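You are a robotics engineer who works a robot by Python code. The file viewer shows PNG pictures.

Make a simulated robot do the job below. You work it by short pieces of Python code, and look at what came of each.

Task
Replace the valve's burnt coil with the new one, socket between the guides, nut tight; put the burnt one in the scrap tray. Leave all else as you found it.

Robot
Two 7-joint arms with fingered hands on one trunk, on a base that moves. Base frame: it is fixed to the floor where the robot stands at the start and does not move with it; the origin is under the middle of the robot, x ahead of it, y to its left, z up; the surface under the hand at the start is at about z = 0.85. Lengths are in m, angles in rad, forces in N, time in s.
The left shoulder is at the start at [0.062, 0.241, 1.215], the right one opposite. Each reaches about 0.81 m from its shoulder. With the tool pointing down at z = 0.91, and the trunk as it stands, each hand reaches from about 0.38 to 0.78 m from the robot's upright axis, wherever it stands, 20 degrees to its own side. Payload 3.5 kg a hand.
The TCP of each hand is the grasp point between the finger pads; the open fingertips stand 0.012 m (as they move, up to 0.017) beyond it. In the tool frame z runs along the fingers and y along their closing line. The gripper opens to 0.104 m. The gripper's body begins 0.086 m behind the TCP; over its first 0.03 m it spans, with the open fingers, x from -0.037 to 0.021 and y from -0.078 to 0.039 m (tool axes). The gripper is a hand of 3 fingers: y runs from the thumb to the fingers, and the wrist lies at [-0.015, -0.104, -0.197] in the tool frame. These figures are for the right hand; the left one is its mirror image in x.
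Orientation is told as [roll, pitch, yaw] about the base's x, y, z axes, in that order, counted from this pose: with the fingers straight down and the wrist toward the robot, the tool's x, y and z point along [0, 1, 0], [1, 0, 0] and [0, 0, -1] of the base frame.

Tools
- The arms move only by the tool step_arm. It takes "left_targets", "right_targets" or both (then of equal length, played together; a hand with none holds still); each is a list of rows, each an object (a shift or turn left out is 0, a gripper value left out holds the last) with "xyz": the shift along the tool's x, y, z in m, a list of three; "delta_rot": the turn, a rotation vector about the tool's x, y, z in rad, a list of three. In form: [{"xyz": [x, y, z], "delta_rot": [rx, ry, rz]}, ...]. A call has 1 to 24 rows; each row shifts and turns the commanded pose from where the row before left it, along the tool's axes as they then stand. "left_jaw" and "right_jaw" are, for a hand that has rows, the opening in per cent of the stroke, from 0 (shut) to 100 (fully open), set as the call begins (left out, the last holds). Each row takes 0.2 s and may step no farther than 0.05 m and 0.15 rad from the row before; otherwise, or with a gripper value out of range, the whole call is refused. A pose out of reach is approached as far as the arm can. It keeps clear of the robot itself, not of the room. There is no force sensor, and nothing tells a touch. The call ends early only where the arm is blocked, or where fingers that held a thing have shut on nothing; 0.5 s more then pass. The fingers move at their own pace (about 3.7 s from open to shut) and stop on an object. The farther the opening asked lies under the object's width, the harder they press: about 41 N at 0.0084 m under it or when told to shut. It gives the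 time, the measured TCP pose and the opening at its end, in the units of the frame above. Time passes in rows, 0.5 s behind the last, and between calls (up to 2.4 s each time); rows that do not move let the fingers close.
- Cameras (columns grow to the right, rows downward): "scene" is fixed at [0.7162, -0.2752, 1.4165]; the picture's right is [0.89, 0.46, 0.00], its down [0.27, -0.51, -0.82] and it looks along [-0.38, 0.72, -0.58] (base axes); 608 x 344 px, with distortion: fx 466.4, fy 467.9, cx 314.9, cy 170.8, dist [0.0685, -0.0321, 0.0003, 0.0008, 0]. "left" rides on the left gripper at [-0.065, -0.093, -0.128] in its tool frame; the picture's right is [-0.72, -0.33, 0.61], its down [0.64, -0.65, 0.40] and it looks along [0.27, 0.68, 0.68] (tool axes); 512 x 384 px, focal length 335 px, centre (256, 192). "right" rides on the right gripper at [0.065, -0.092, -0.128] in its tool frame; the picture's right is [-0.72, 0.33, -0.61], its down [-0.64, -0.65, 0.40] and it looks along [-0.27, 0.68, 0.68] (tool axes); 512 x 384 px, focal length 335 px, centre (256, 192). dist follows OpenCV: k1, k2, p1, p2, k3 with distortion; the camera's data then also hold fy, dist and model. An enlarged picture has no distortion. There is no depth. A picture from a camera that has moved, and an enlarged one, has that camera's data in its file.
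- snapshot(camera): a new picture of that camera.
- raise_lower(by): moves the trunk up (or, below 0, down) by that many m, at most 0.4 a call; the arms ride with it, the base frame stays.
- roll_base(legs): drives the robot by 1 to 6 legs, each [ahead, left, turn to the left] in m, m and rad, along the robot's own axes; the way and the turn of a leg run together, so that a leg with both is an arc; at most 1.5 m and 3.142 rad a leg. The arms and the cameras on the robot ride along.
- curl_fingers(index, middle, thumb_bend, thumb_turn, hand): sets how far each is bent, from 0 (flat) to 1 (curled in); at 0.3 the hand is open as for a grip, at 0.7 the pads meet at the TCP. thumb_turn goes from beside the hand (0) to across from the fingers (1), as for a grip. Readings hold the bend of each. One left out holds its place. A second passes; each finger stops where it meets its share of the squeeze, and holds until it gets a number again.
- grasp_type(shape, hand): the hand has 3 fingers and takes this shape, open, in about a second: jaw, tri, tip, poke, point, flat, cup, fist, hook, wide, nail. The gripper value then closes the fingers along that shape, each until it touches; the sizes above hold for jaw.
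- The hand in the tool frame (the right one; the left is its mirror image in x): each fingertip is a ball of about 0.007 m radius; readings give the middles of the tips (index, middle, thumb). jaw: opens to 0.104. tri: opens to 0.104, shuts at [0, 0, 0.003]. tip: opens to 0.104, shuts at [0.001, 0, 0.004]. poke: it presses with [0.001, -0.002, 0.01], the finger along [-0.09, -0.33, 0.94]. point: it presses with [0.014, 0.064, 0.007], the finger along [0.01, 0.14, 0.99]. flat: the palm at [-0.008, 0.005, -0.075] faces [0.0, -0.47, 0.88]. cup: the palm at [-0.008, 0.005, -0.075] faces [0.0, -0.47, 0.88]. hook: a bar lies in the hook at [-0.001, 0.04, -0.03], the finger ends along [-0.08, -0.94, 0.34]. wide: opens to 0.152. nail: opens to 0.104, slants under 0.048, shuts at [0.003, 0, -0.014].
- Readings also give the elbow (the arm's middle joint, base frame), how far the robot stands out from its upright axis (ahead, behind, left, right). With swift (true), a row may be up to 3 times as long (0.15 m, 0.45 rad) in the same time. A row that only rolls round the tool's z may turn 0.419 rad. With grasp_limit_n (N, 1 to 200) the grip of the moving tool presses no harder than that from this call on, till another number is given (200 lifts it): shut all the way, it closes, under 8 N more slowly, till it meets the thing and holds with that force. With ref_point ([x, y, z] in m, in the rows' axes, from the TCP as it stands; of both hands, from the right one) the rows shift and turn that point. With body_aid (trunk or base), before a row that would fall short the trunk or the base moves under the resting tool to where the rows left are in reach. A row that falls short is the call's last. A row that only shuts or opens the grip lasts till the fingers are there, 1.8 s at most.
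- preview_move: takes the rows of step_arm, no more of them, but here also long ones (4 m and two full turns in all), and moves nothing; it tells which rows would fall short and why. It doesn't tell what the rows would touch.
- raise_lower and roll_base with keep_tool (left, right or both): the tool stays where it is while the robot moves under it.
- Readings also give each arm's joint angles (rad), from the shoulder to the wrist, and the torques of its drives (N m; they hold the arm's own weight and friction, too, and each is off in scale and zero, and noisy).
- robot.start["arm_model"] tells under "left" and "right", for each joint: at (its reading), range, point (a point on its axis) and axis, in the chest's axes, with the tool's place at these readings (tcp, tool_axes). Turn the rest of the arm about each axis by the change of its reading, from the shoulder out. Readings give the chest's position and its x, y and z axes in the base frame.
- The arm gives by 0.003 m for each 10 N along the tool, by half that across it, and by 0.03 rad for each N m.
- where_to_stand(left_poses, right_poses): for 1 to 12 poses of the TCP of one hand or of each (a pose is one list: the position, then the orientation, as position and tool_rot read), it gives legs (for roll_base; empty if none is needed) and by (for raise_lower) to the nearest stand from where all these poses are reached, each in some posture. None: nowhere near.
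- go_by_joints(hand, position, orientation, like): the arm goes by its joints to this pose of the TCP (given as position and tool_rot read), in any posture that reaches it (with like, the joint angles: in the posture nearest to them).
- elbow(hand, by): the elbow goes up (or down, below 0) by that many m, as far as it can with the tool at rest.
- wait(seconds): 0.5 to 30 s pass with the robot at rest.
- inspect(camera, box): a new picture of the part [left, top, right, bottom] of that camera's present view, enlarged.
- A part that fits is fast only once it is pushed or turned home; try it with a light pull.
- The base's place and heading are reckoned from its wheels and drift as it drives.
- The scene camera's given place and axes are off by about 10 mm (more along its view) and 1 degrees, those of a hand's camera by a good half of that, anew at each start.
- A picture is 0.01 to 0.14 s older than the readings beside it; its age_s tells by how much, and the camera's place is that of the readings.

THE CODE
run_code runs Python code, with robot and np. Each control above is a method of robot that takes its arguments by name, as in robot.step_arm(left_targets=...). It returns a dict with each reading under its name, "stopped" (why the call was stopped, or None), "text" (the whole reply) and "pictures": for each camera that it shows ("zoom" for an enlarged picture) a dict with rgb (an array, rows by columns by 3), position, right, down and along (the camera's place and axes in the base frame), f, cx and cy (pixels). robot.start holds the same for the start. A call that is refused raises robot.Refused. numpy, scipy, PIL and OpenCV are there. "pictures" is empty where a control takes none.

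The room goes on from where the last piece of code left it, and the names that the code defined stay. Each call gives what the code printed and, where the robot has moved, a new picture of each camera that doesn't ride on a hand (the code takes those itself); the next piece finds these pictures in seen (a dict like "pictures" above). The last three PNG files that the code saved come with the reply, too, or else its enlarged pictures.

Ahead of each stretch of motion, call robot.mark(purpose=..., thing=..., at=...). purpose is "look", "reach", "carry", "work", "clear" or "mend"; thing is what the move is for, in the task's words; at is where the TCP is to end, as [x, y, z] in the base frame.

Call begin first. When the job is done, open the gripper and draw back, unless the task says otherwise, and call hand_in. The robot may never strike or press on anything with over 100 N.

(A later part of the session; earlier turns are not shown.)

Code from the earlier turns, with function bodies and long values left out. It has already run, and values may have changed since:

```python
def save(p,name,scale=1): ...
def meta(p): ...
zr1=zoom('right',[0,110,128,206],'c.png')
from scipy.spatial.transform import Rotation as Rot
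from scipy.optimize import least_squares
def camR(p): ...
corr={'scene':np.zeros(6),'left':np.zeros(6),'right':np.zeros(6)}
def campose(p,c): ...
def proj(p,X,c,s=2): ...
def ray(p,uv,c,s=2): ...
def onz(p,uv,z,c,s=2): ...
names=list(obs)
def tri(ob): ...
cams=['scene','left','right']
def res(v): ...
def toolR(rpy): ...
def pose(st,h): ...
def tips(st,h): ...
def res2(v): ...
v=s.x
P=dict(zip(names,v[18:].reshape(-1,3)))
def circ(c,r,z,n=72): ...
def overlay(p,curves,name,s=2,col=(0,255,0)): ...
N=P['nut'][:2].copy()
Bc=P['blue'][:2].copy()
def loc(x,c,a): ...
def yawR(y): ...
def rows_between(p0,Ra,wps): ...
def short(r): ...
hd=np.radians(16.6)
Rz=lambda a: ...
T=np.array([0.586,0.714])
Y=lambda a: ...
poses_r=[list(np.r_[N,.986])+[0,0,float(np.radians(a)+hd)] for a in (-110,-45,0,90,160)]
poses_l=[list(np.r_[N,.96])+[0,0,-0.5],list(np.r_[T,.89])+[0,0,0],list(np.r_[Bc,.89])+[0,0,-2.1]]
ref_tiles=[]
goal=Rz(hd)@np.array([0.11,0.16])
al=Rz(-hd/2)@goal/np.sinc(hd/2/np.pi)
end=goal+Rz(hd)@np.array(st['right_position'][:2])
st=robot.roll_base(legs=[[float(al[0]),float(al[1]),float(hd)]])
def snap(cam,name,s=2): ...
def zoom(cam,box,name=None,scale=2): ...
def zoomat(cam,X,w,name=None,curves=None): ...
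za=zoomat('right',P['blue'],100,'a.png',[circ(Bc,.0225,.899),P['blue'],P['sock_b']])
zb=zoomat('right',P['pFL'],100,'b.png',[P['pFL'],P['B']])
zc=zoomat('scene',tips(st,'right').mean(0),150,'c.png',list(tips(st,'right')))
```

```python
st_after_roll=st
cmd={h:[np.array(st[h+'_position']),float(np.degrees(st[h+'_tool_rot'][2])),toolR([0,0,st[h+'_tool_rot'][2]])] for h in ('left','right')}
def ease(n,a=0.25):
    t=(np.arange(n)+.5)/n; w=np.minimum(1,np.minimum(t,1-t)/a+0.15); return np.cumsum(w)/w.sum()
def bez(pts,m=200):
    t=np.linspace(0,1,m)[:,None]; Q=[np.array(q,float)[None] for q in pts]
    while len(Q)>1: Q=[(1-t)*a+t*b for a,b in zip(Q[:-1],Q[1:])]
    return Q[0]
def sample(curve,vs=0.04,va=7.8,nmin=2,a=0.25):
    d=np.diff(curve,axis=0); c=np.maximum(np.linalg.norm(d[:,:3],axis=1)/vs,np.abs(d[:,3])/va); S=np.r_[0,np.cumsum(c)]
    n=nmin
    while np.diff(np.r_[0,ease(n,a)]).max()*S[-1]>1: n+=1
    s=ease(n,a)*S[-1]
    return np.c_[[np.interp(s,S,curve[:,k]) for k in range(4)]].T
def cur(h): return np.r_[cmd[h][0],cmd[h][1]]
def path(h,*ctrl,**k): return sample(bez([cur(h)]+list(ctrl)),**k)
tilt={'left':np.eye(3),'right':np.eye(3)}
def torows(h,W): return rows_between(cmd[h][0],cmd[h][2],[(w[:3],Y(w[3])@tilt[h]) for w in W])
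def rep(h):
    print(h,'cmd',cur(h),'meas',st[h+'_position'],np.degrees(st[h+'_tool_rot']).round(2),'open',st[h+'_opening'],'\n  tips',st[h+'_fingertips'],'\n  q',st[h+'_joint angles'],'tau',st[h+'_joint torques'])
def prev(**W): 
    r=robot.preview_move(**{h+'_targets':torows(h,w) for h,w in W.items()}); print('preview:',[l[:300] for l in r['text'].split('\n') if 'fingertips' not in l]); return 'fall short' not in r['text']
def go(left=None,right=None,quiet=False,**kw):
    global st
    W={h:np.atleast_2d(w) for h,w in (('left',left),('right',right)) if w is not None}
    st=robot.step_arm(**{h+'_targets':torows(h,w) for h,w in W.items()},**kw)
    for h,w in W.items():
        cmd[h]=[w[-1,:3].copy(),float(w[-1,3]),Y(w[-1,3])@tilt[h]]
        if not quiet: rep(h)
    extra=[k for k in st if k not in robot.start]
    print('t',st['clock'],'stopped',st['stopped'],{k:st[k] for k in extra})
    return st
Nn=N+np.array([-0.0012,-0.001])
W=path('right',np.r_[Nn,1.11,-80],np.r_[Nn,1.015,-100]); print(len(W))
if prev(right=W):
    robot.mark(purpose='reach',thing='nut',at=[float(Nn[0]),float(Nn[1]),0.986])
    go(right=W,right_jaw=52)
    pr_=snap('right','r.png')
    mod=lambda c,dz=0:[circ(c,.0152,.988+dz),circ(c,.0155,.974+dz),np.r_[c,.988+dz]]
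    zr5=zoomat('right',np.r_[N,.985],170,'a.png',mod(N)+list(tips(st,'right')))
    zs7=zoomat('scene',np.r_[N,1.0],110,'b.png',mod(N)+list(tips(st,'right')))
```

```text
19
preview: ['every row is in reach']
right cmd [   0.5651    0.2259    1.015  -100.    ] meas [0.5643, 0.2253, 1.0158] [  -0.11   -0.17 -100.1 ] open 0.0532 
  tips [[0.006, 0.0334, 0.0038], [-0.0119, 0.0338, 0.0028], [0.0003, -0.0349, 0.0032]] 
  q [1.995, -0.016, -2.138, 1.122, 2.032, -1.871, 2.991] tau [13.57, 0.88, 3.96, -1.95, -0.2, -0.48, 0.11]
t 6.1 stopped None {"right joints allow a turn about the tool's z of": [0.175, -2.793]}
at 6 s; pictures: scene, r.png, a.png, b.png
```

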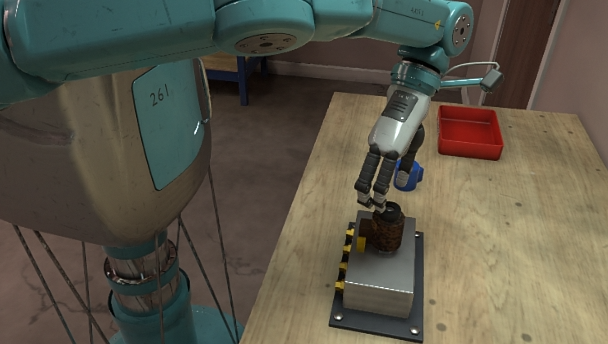

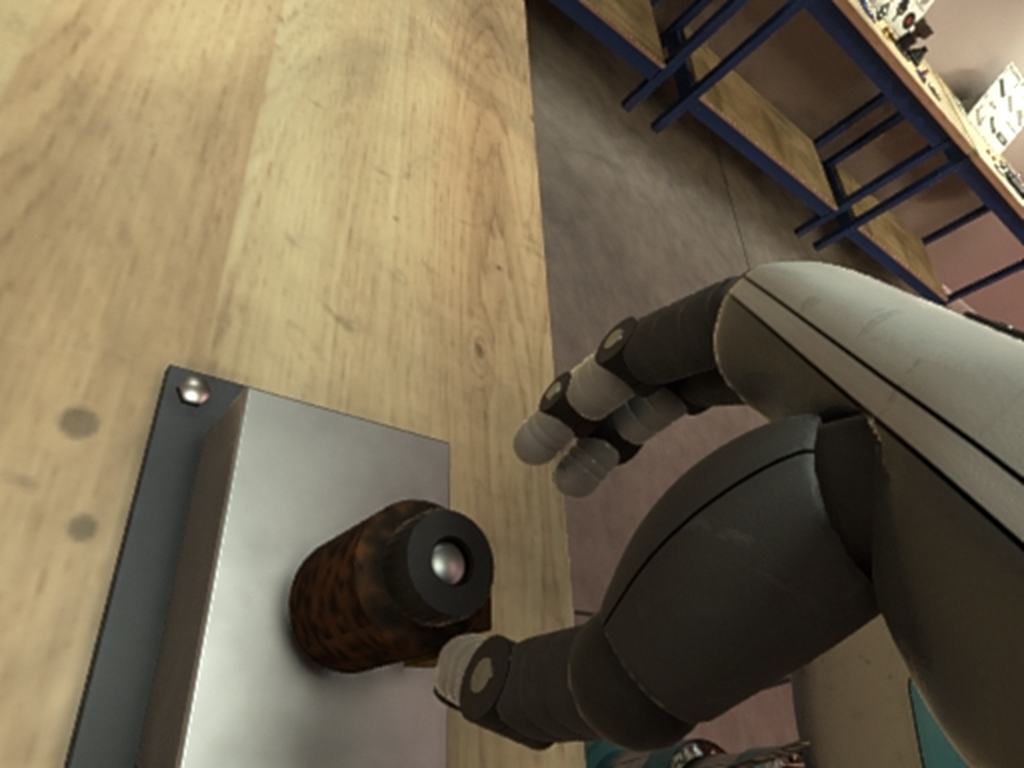

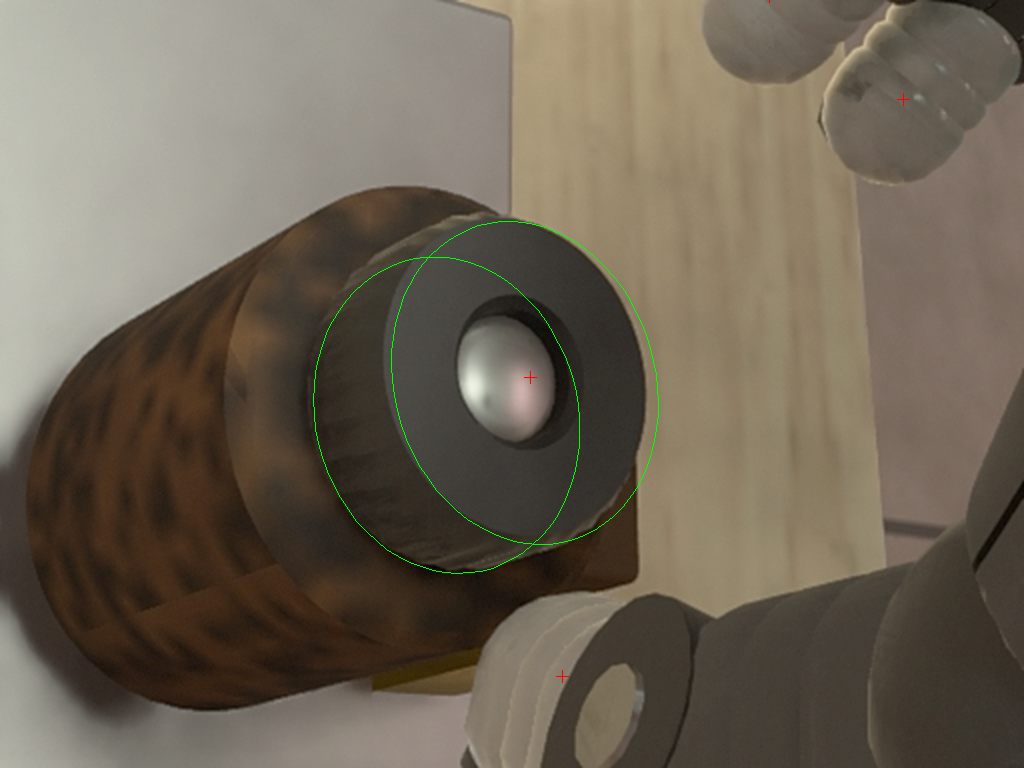

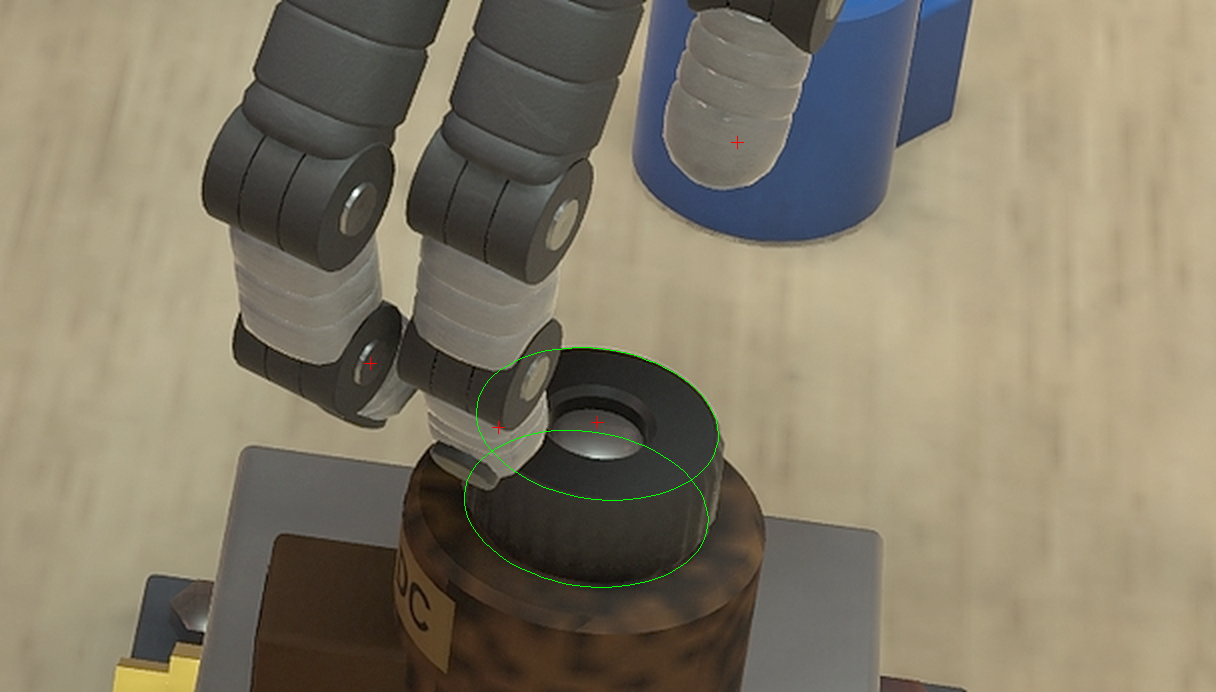

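```python
st_hover=st
obs2={'blue':[(za,(391,397),4,0)],'sock_b':[(za,(415,87),4,0)],'pFL':[(zb,(514,395),4,0)],'B':[(zb,(820,610),4,0)],
'nut':[(zr5,(520,372),2.5,1)],'C':[(zr5,(512,16),3,1)],'pFR':[(pr_,(170,365),1.2,1)],'D':[(pr_,(247,387),1.2,1)],'knot':[(pr_,(79,423),1.2,1)]}
th=tips(st_hover,'right'); ta=tips(st_after_roll,'right')
known_h=[(zr5,(893,113),th[1],9),(zr5,(770,17),th[0],9)]
known_s=[(zs7,(727,131),th[2],8,1),(zc,(169,298),ta[2],6,0),(zc,(840,385),ta[1],6,0)]
def res3(u):
    v=u[:-15]; od=u[-15:-12]; e=u[-12:].reshape(2,6)
    c={k:v[6*i:6*i+6] for i,k in enumerate(cams)}; Pp=dict(zip(names,v[18:].reshape(-1,3)))
    r=list(res2(v))
    fw=lambda X:np.r_[N+Rz(od[2])@(X[:2]-N)+od[:2],X[2]]
    bw=lambda X:np.r_[N+Rz(-od[2])@(X[:2]-od[:2]-N),X[2]]
    tcp=[np.array(st_after_roll['right_position']),np.array(st_hover['right_position'])]
    for n,ol in obs2.items():
        for p,uv,sg,k in ol:
            X=fw(Pp[n]); X=X+e[k,:3]+np.cross(e[k,3:],X-tcp[k]); r+=list((proj(p,X,c['right'])-uv)/sg)
    for p,uv,X,sg in known_h: r+=list((proj(p,X,c['right'])-uv)/sg)
    for p,uv,X,sg,k in known_s: r+=list((proj(p,bw(X-e[k,:3]),c['scene'])-uv)/sg)
    r+=list(od/np.array([.004,.004,.01]))+list((e/np.array([.0004]*3+[.001]*3)).ravel())
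    return np.array(r)
s=least_squares(res3,np.r_[v,np.zeros(15)]); u=s.x
print(u[:18].reshape(3,6),u[-15:], 'cost',2*s.cost,len(s.fun)-len(u))
P2=dict(zip(names,u[18:-15].reshape(-1,3))); od=u[-15:-12]
fw=lambda X:np.r_[N+Rz(od[2])@(X[:2]-N)+od[:2],X[2]]
for k in ('nut','blue','knot','A'): print(k,P2[k],fw(P2[k]))
p,R=cmd['right'][0],cmd['right'][2]
wp=[(np.r_[Nn,.986],Y(a)) for a in range(-100,246,15)]
print(short(robot.preview_move(right_targets=rows_between(p,R,wp))))
```

```text
[[-0.008   0.0078  0.0073  0.0066  0.0046 -0.0111]
 [-0.0002  0.0031  0.0049 -0.0038 -0.0001  0.0091]
 [-0.0051 -0.0072 -0.0075  0.0051  0.006   0.0043]] [ 0.0004 -0.0012 -0.0008 -0.0001 -0.0001  0.0001 -0.0003  0.0003 -0.0001  0.0001  0.0001 -0.     -0.     -0.      0.    ] cost 46.34153783286371 67
nut [0.5672 0.2268 0.9881] [0.5675 0.2257 0.9881]
blue [0.5212 0.4752 0.9001] [0.5218 0.474  0.9001]
knot [0.6752 0.1797 0.8503] [0.6755 0.1785 0.8503]
A [0.4973 0.2881 0.912 ] [0.4977 0.2871 0.912 ]
right hand would fall short: row 24 (row 24: joint 6, 7 at its end (1 is at the shoulder); short by 0.001 m and 0.052 rad; another posture of the arm reaches the last pose; with body_aid the robot looks for a place from which the
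at 6 s; pictures: scene
```

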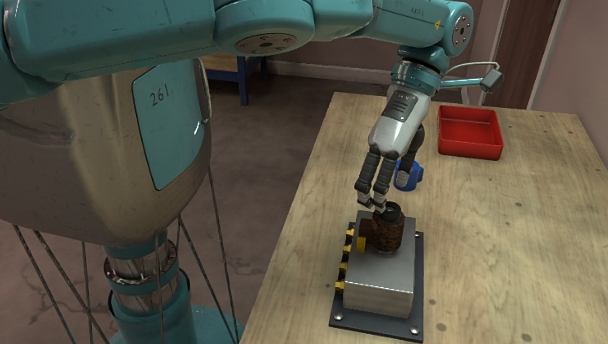

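```python
for i,k in enumerate(cams): corr[k]=u[6*i:6*i+6].copy()
o,Rc=campose(zs7,corr['scene']); o2=fw(o); Rc2=Rot.from_euler('z',od[2]).as_matrix()@Rc; Rn=camR(zs7)
corr['scene']=np.r_[Rn.T@(o2-zs7['position']),Rot.from_matrix(Rn.T@Rc2).as_rotvec()]
P={k:fw(x) for k,x in P2.items()}
N=P['nut'][:2].copy(); Bc=P['blue'][:2].copy()
robot.mark(purpose='reach',thing='nut',at=[float(N[0]),float(N[1]),0.9865])
go(right=path('right',np.r_[N,1.0,-97],np.r_[N,0.9865,-95],vs=0.012),right_jaw=43)
go(right=[cur('right')],right_jaw=0)
def looknut(dz=0):
    a=zoomat('right',np.r_[N,.985+dz],170,'a.png',mod(N,dz)+list(tips(st,'right')))
    b=zoomat('scene',np.r_[N,.985+dz],102,'b.png',mod(N,dz)+list(tips(st,'right')))
    return a,b
g0=looknut()
```

```text
right cmd [  0.5675   0.2257   0.9865 -95.    ] meas [0.5679, 0.2252, 0.9852] [ -0.23  -0.17 -95.11] open 0.0433 
  tips [[0.006, 0.0287, 0.0036], [-0.0115, 0.0308, 0.0037], [0.0003, -0.0298, 0.0026]] 
  q [1.95, -0.019, -2.155, 1.148, 1.962, -1.813, 2.946] tau [14.47, 1.32, 3.59, -1.37, -0.14, -0.51, 0.19]
t 7.2 stopped None {"right joints allow a turn about the tool's z of": [0.349, -2.618]}
right cmd [  0.5675   0.2257   0.9865 -95.    ] meas [0.5663, 0.2264, 0.9855] [ -0.11  -0.23 -95.4 ] open 0.0191 
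  tips [[0.0076, 0.0185, 0.0039], [-0.0114, 0.0167, 0.0029], [-0.0003, -0.0191, 0.0032]] 
  q [1.948, -0.021, -2.155, 1.147, 1.963, -1.813, 2.95] tau [14.28, 1.29, 3.89, -2.19, -0.35, -0.72, 0.18]
t 9.1 stopped None {"right joints allow a turn about the tool's z of": [0.349, -2.618]}
at 9 s; pictures: scene, a.png, b.png
```

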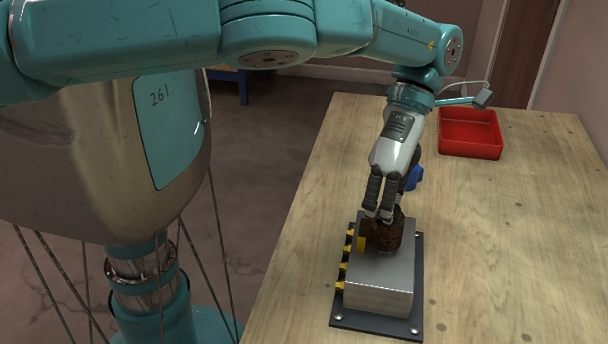

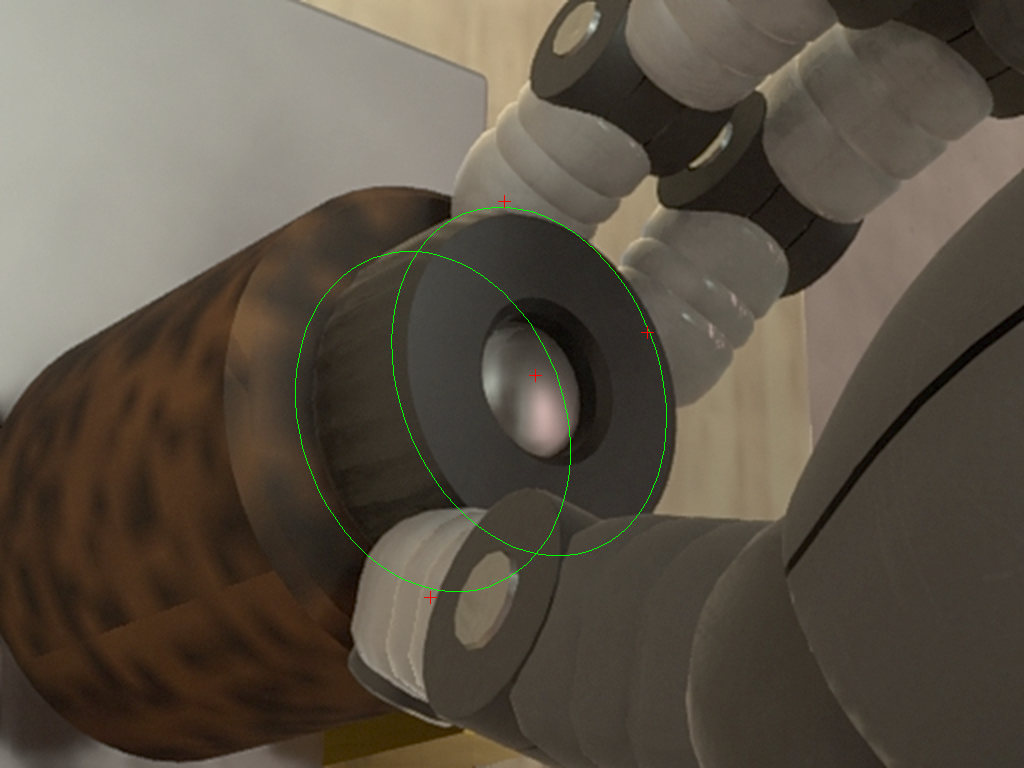

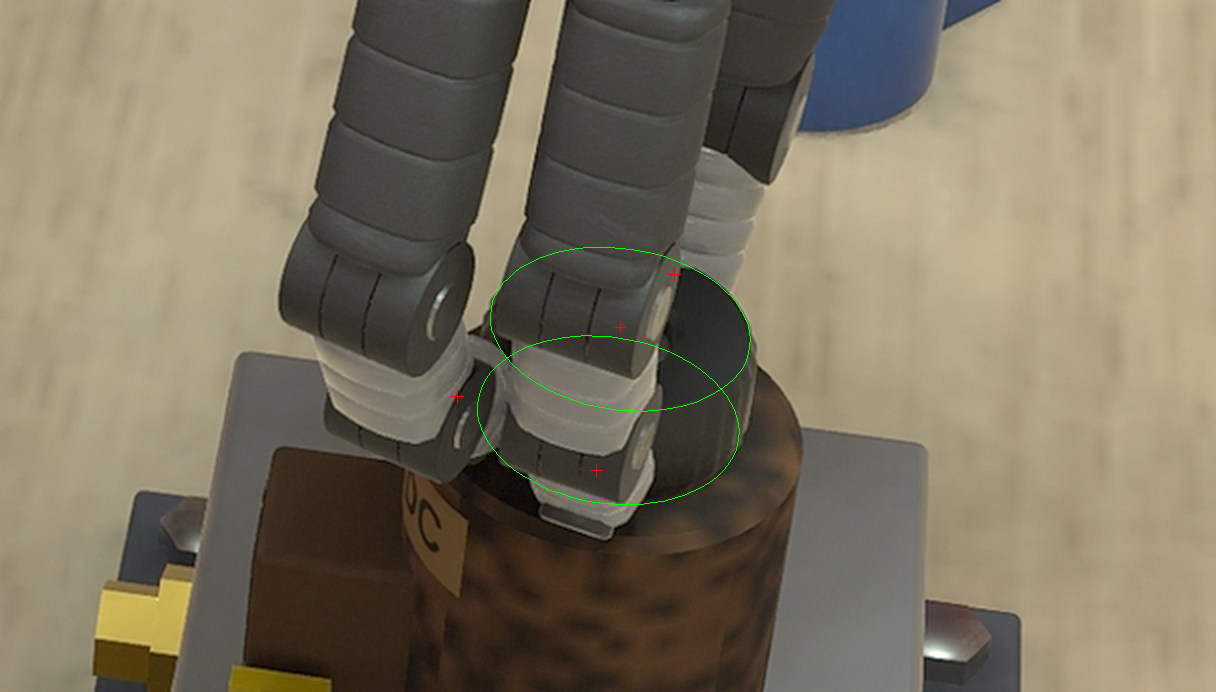

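```python
robot.mark(purpose='work',thing='nut',at=[float(N[0]),float(N[1]),0.989])
W=path('right',np.r_[N,0.9875,60],va=10,a=0.2); print(len(W))
if prev(right=W):
    go(right=W)
    g1=looknut()
```

```text
19
preview: ['every row is in reach']
right cmd [ 0.5675  0.2257  0.9875 60.    ] meas [0.5691, 0.222, 0.9873] [-0.17 -0.17 59.99] open 0.0183 
  tips [[0.0052, 0.0205, 0.0041], [-0.0118, 0.0169, 0.0041], [0.0021, -0.0188, 0.0034]] 
  q [2.086, 0.681, -2.19, 1.948, 1.304, -0.564, 0.682] tau [12.46, -2.49, 7.37, 0.69, 0.34, 1.49, 0.23]
t 13.3 stopped None {"right joints allow a turn about the tool's z of": [2.967, 0.0]}
at 13 s; pictures: scene, a.png, b.png
```

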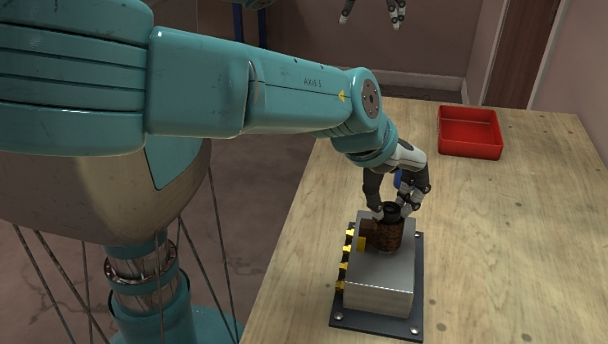

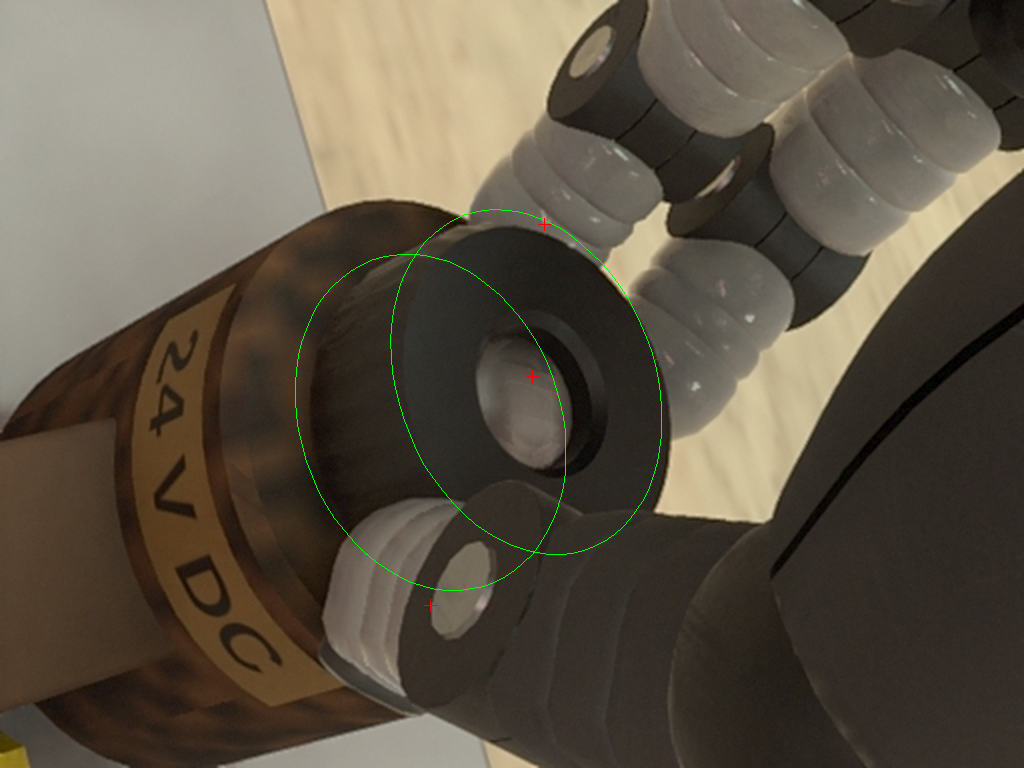

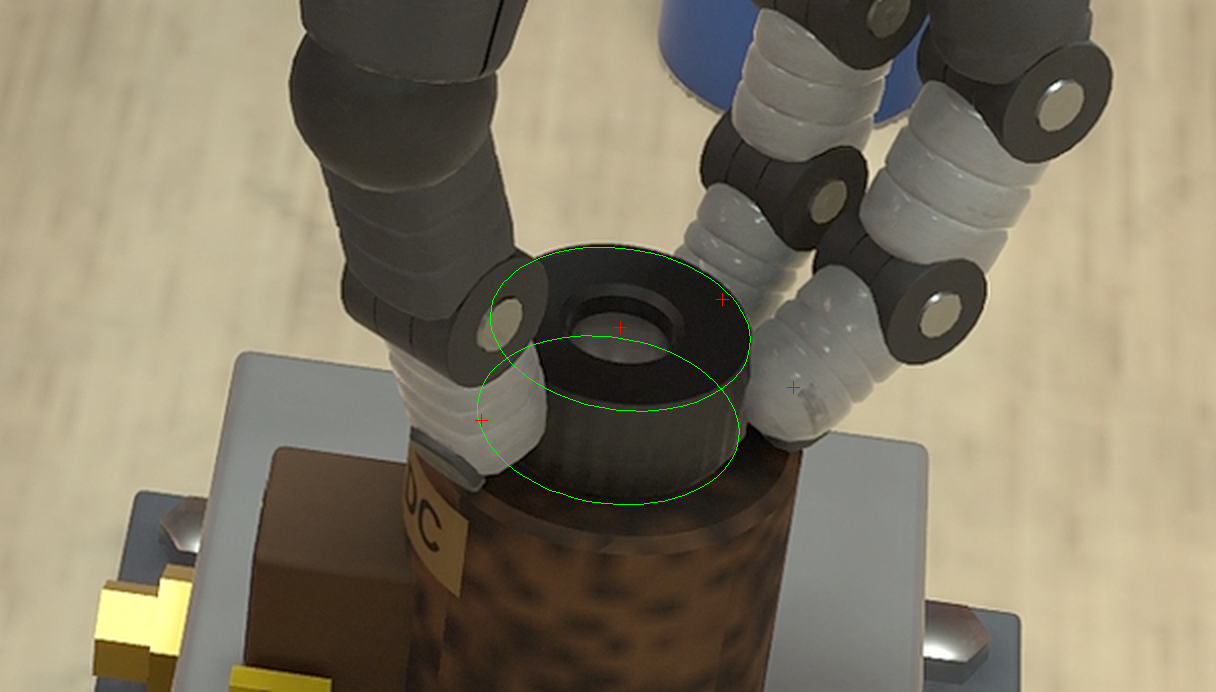

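```python
print(st['text'])
def tool_cam(h,z,s_):
    p,R=pose(s_,h); return R.T@(z['position']-p), R.T@camR(z)
print(tool_cam('right',g1[0],st)[0],tool_cam('right',zr5,st_hover)[0],tool_cam('right',za,st_after_roll)[0],tool_cam('right',zr1,robot.start)[0])
print(onz(g1[0],(543,392),.9888,corr['right']),onz(g0[0],(547,381),.9881,corr['right']),onz(zr5,(520,372),.9881,corr['right']))
am=robot.start['arm_model']
def fk(h,s_):
    m=am[h]; R=np.eye(3); t=np.zeros(3)
    for q,q0,pt,ax in zip(s_[h+'_joint angles'],m['at'],m['point'],m['axis']):
        ax=np.array(ax)/np.linalg.norm(ax); Rj=Rot.from_rotvec(ax*(q-q0)).as_matrix(); pt=np.array(pt)
        t=t+R@(pt-Rj@pt); R=R@Rj
    C=np.array(s_['chest axes']).T
    return np.array(s_['chest position'])+C@(R@np.array(m['tcp'])+t)
print(fk('right',st),fk('right',st_hover),st_hover['right_position'],st_hover['robot x, y, heading'],st_hover['chest position'],st_hover['chest axes'])
```

```text
clock: 13.3
left_position: [0.3416, 0.6786, 1.0902]
left_tool_rot: [0.0, 0.001, 0.294]
left_opening: 0.1034
left_shape: jaw
left_bend: [0.3, 0.3, 0.3, 0.97]
left_fingertips: [[-0.0058, 0.0581, 0.0028], [0.0108, 0.0594, 0.0046], [-0.0002, -0.0594, 0.0019]]
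left_joint angles: [0.391, 1.162, 0.255, 2.238, 1.183, -1.691, 0.517]
left_joint torques: [6.48, 7.85, 4.12, 0.98, -0.21, 0.71, 0.2]
left_elbow: [0.0209, 0.7169, 1.1164]
right_position: [0.5691, 0.222, 0.9873]
right_tool_rot: [-0.003, -0.003, 1.047]
right_opening: 0.0183
right_shape: jaw
right_bend: [0.6, 0.64, 0.6, 1.0]
right_fingertips: [[0.0052, 0.0205, 0.0041], [-0.0118, 0.0169, 0.0041], [0.0021, -0.0188, 0.0034]]
right_joint angles: [2.086, 0.681, -2.19, 1.948, 1.304, -0.564, 0.682]
right_joint torques: [12.46, -2.49, 7.37, 0.69, 0.34, 1.49, 0.23]
right_elbow: [0.4635, -0.1209, 1.2998]
right joints allow a turn about the tool's z of: [2.967, 0.0]
trunk travel left (down, up): [-0.312, 0.442]
robot x, y, heading: [0.0567, 0.1878, 0.292]
stands out: [0.554, 0.24, 0.595, 0.486]
chest position: [0.0989, 0.1978, 1.2177]
chest axes: [[0.9507, 0.2871, -0.1177], [-0.289, 0.9573, 0.0004], [0.1128, 0.0336, 0.993]]
[ 0.0666 -0.0926 -0.1277] [ 0.0647 -0.0922 -0.1276] [ 0.0653 -0.0937 -0.1273] [ 0.0655 -0.0907 -0.127 ]
[0.5678 0.2241 0.9888] [0.5663 0.2255 0.9881] [0.5675 0.2258 0.9881]
[0.5682 0.2228 0.9857] [0.565  0.2255 1.0153] [0.5643, 0.2253, 1.0158] [0.0567, 0.1878, 0.292] [0.1005, 0.1984, 1.2179] [[0.9506, 0.2869, -0.1181], [-0.2889, 0.9573, 0.0], [0.113, 0.0341, 0.993]]
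at 13 s; pictures: none, as the robot has not moved
```

```python
def aim(h):
    R=cmd[h][2]; out=[]
    for k in range(4):
        d=np.ones(3)*(k-1.5)*0.00025
        r=robot.preview_move(**{h+'_targets':[{'xyz':(R.T@d).tolist()}]})
        F=np.array(r[h+' fingertips at the last pose, as now bent (base frame)'])
        out.append(F-d-np.array(st[h+'_fingertips'])@R.T)
    return np.mean(out,0)
print(aim('right'),cur('right')); print(aim('left'),cur('left'))
```

```text
[[0.5663 0.2231 0.9878]
 [0.5663 0.2228 0.9889]
 [0.5665 0.2237 0.9881]] [ 0.5675  0.2257  0.9875 60.    ]
[[0.3412 0.679  1.089 ]
 [0.3408 0.6792 1.0898]
 [0.3415 0.6797 1.0892]] [ 0.3415  0.6813  1.0885 16.845 ]
at 13 s; pictures: scene
```

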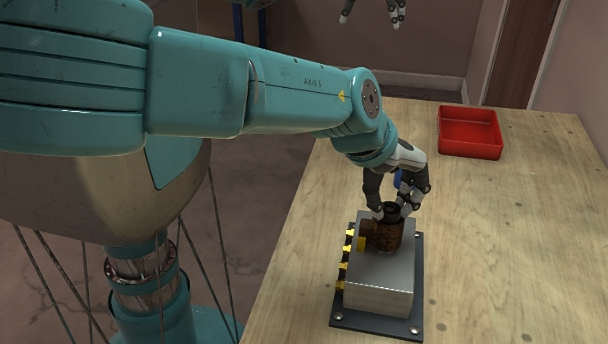

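```python
def sync(h): cmd[h][0]=aim(h).mean(0)
sync('right'); sync('left')
Na=np.array([0.5673,0.2246])
W=path('right',np.r_[Na,0.9884,140],np.r_[Na,0.9886,220],va=10,a=0.2); print(len(W))
if prev(right=W):
    go(right=W)
    print(aim('right').mean(0),fk('right',st))
    g2=looknut(0.0015)
```

```text
19
preview: ['every row is in reach']
right cmd [  0.5673   0.2246   0.9886 220.    ] meas [0.5669, 0.2255, 0.9874] [  -0.17   -0.23 -140.32] open 0.018 
  tips [[0.0074, 0.0193, 0.0041], [-0.0099, 0.0154, 0.0047], [-0.0001, -0.0204, 0.0035]] 
  q [1.742, 0.003, -1.88, 0.749, 2.049, -2.019, -2.796] tau [16.87, 1.27, 3.62, -1.53, -0.26, -0.93, 0.15]
t 17.3 stopped None {"right joints allow a turn about the tool's z of": [2.443, -0.175]}
[0.5671 0.2252 0.9882] [0.5673 0.2247 0.9871]
at 17 s; pictures: scene, a.png, b.png
```

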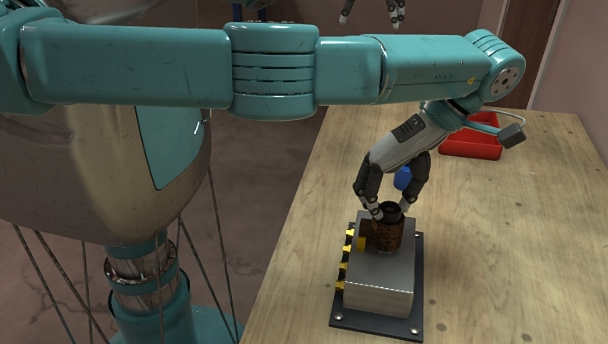

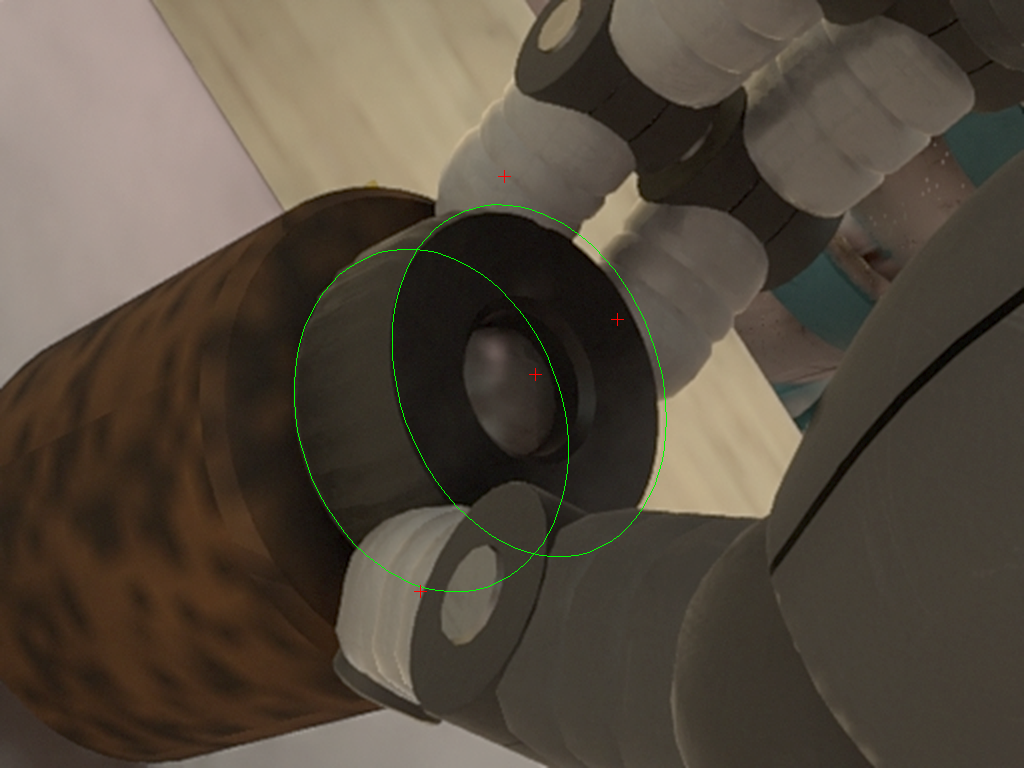

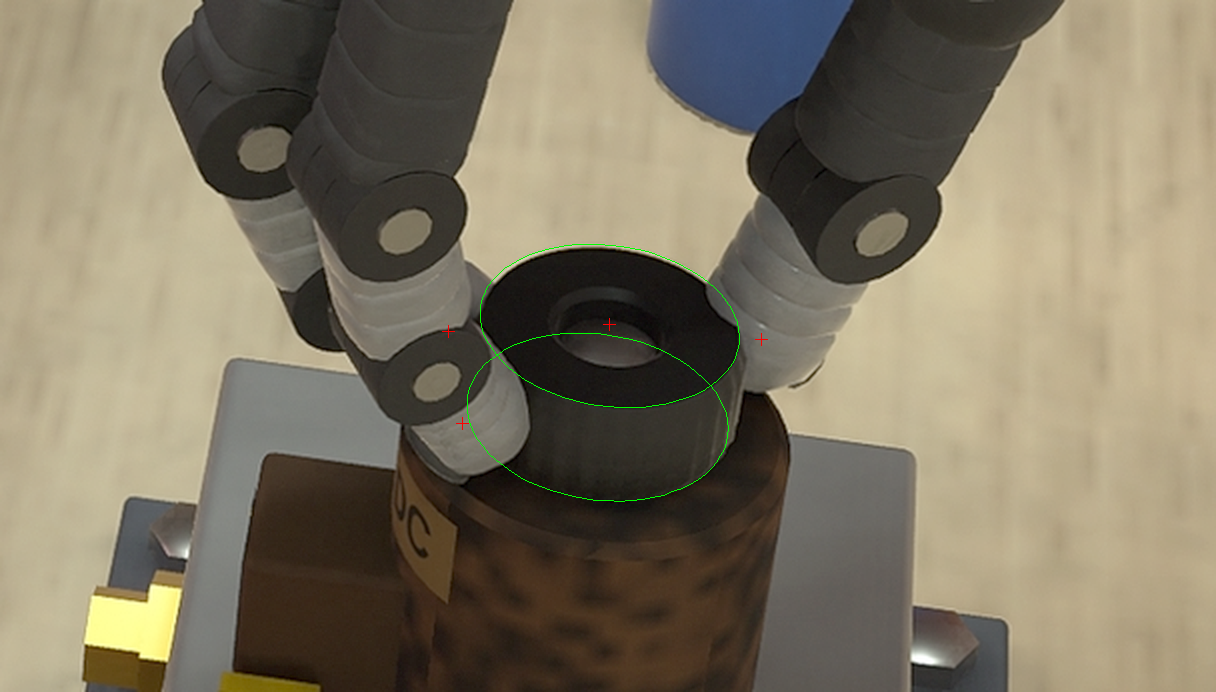

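```python
import cv2
from scipy.ndimage import map_coordinates
NBOX=[338,182,440,240]
def nutz(name='b.png',lo=-0.002,hi=0.016):
    z=zoom('scene',NBOX); g=cv2.GaussianBlur(np.log(np.asarray(z['rgb']).astype(np.float32).mean(2)+12),(0,0),0.7)
    best=[]
    for dz in np.arange(lo,hi,0.0001):
        a=proj(z,circ(N,.0148,.9881+dz,120),corr['scene'],1); b=proj(z,circ(N,.0156,.9881+dz,120),corr['scene'],1)
        m=a[:,1]<a[:,1].mean()-12
        d=map_coordinates(g,[b[m,1]-.5,b[m,0]-.5],order=1)-map_coordinates(g,[a[m,1]-.5,a[m,0]-.5],order=1)
        best.append((d.mean(),dz))
    sc,dz=max(best); print('nut dz mm',round(dz*1000,1),'score',round(sc,2))
    overlay(z,mod(N,dz+.0001),name); return dz
def swing(yaw,z,jaw=46):
    W=path('right',np.r_[cur('right')[:3],yaw],va=20,a=0.2)
    W=np.vstack([cur('right'),W,np.r_[Na,z,yaw]])
    assert prev(right=W)
    robot.mark(purpose='reach',thing='nut',at=[float(Na[0]),float(Na[1]),float(z)])
    go(right=W,right_jaw=jaw)
def grip(**k): go(right=[cur('right')],right_jaw=0,**k)
def turn(yaw,z,zmid=None,va=15.5):
    c=cur('right'); zmid=(c[2]+z)/2 if zmid is None else zmid
    W=path('right',np.r_[Na,zmid,(c[3]+yaw)/2],np.r_[Na,z,yaw],va=va,a=0.2); print(len(W))
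    assert prev(right=W)
    robot.mark(purpose='work',thing='nut',at=[float(Na[0]),float(Na[1]),float(z)])
    go(right=W)
nutz()
swing(-90,0.9890)
print(aim('right').mean(0)); nutz('c.png')
grip()
turn(205,0.9925,zmid=0.9897)
print(aim('right').mean(0),fk('right',st))
dz=nutz()
g3=zoomat('right',np.r_[N,.985+dz],170,'a.png',mod(N,dz))
```

```text
nut dz mm 0.9 score 1.54
preview: ['every row is in reach']
right cmd [  0.5673   0.2246   0.989  -90.    ] meas [0.5681, 0.2247, 0.9876] [  0.06   0.11 -90.36] open 0.0474 
  tips [[0.0065, 0.0315, 0.0038], [-0.0113, 0.0312, 0.0041], [0.0007, -0.0317, 0.0029]] 
  q [1.899, 0.037, -2.019, 1.211, 1.808, -1.878, 2.937] tau [13.62, 0.23, 4.45, -1.27, -0.08, -0.58, 0.19]
t 23.0 stopped None {"right joints allow a turn about the tool's z of": [0.175, -2.618]}
[0.567  0.2256 0.9879]
nut dz mm 1.0 score 0.49
right cmd [  0.5673   0.2246   0.989  -90.    ] meas [0.568, 0.2248, 0.9873] [  0.06   0.06 -90.24] open 0.0218 
  tips [[0.0075, 0.0188, 0.0043], [-0.0114, 0.0166, 0.0043], [-0.0001, -0.0204, 0.0018]] 
  q [1.899, 0.037, -2.021, 1.211, 1.806, -1.878, 2.936] tau [14.27, 0.27, 4.46, -1.77, -0.27, -0.51, 0.1]
t 24.9 stopped None {"right joints allow a turn about the tool's z of": [0.175, -2.618]}
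23
preview: ['every row is in reach']
right cmd [  0.5673   0.2246   0.9925 205.    ] meas [0.5684, 0.2257, 0.9893] [  -0.29    0.   -155.1 ] open 0.0193 
  tips [[0.0075, 0.0188, 0.0043], [-0.0105, 0.0163, 0.0035], [0.0009, -0.0199, 0.0022]] 
  q [1.712, 0.054, -1.787, 0.735, 2.089, -1.998, -2.564] tau [18.83, 1.21, 4.63, -1.26, 0.54, -2.05, 0.19]
t 29.9 stopped None {"right joints allow a turn about the tool's z of": [2.269, -0.524]}
[0.5673 0.2255 0.9918] [0.5678 0.2263 0.9879]
nut dz mm 1.7 score 1.57
at 30 s; pictures: scene, c.png, b.png, a.png
```

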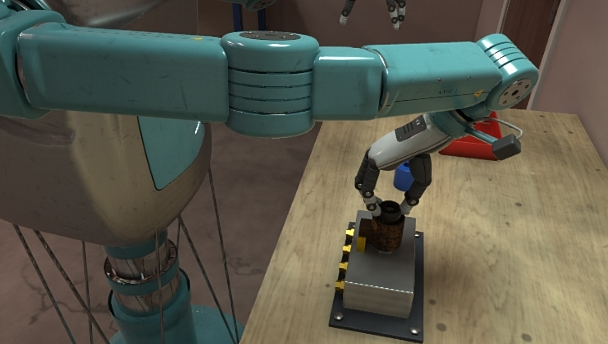

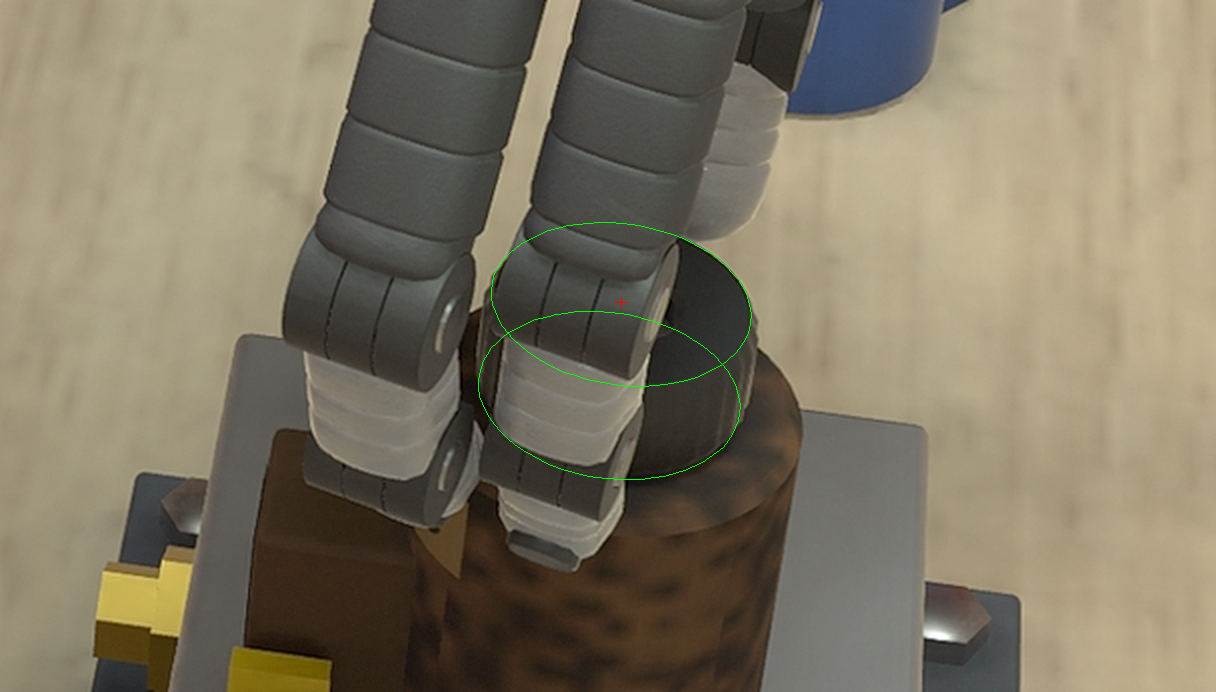

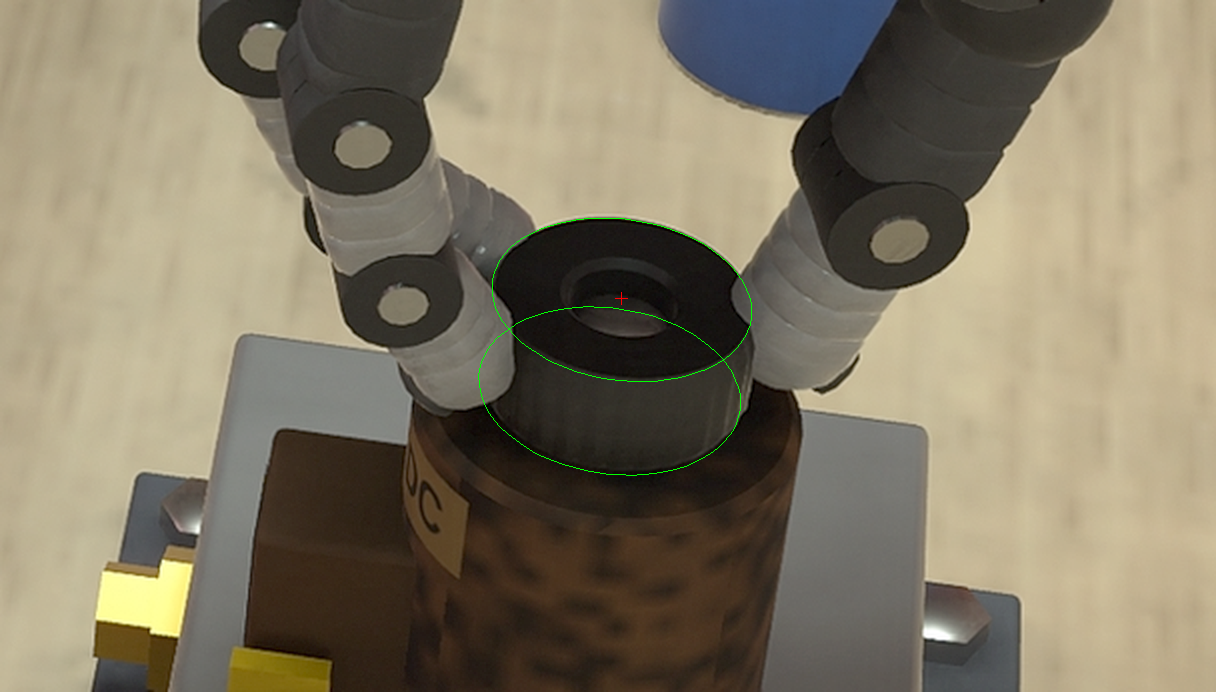

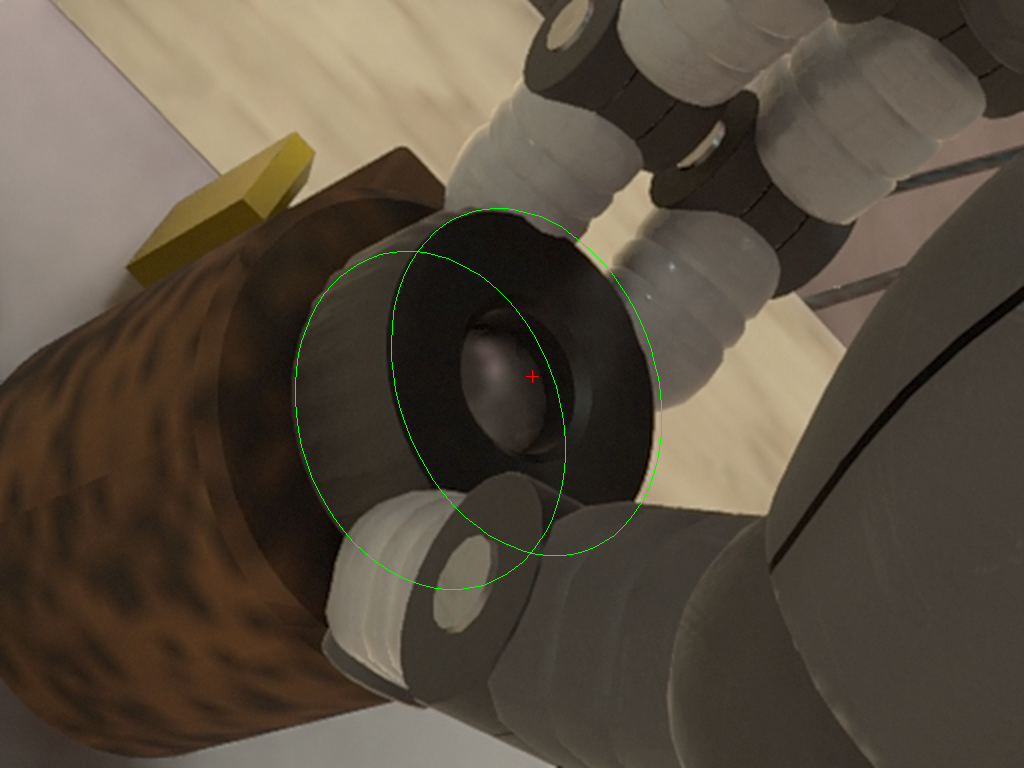

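```python
total=610
def unscrew():
    global dz,total
    z0=0.988+dz
    swing(-90,z0,jaw=44); grip()
    turn(205,z0+0.0033,zmid=z0+0.0004); total+=295
    print('TOTAL',total,aim('right').mean(0),fk('right',st))
    dz=nutz()
    return zoomat('right',np.r_[N,.985+dz],170,'a.png',mod(N,dz))
g4=unscrew()
```

```text
preview: ['every row is in reach']
right cmd [  0.5673   0.2246   0.9897 -90.    ] meas [0.5685, 0.2254, 0.989] [ -0.17   0.06 -90.41] open 0.0453 
  tips [[0.005, 0.0299, 0.0037], [-0.0109, 0.0292, 0.004], [-0.0001, -0.0306, 0.0026]] 
  q [1.895, 0.031, -2.021, 1.196, 1.808, -1.881, 2.927] tau [13.36, 0.27, 4.19, -1.39, -0.23, -0.35, 0.03]
t 35.6 stopped None {"right joints allow a turn about the tool's z of": [0.175, -2.618]}
right cmd [  0.5673   0.2246   0.9897 -90.    ] meas [0.567, 0.2265, 0.9884] [ -0.06   0.06 -90.18] open 0.0202 
  tips [[0.0078, 0.0185, 0.0035], [-0.0094, 0.0188, 0.0035], [-0.0006, -0.0187, 0.0026]] 
  q [1.894, 0.031, -2.021, 1.197, 1.806, -1.88, 2.927] tau [14.59, 1.52, 3.92, -1.97, -0.4, -0.19, 0.03]
t 37.3 stopped None {"right joints allow a turn about the tool's z of": [0.175, -2.618]}
23
preview: ['every row is in reach']
right cmd [  0.5673   0.2246   0.993  205.    ] meas [0.5684, 0.2267, 0.9901] [  -0.4     0.   -155.16] open 0.0184 
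  tips [[0.0078, 0.0185, 0.0035], [-0.0107, 0.0163, 0.004], [0.0013, -0.0182, 0.0024]] 
  q [1.709, 0.054, -1.772, 0.731, 2.079, -2.004, -2.562] tau [17.59, 0.54, 3.47, -0.13, -0.11, -1.78, 0.25]
t 42.4 stopped None {"right joints allow a turn about the tool's z of": [2.269, -0.524]}
TOTAL 905 [0.5675 0.2254 0.9914] [0.5677 0.2274 0.99  ]
nut dz mm 2.5 score 1.63
at 42 s; pictures: scene, b.png, a.png
```

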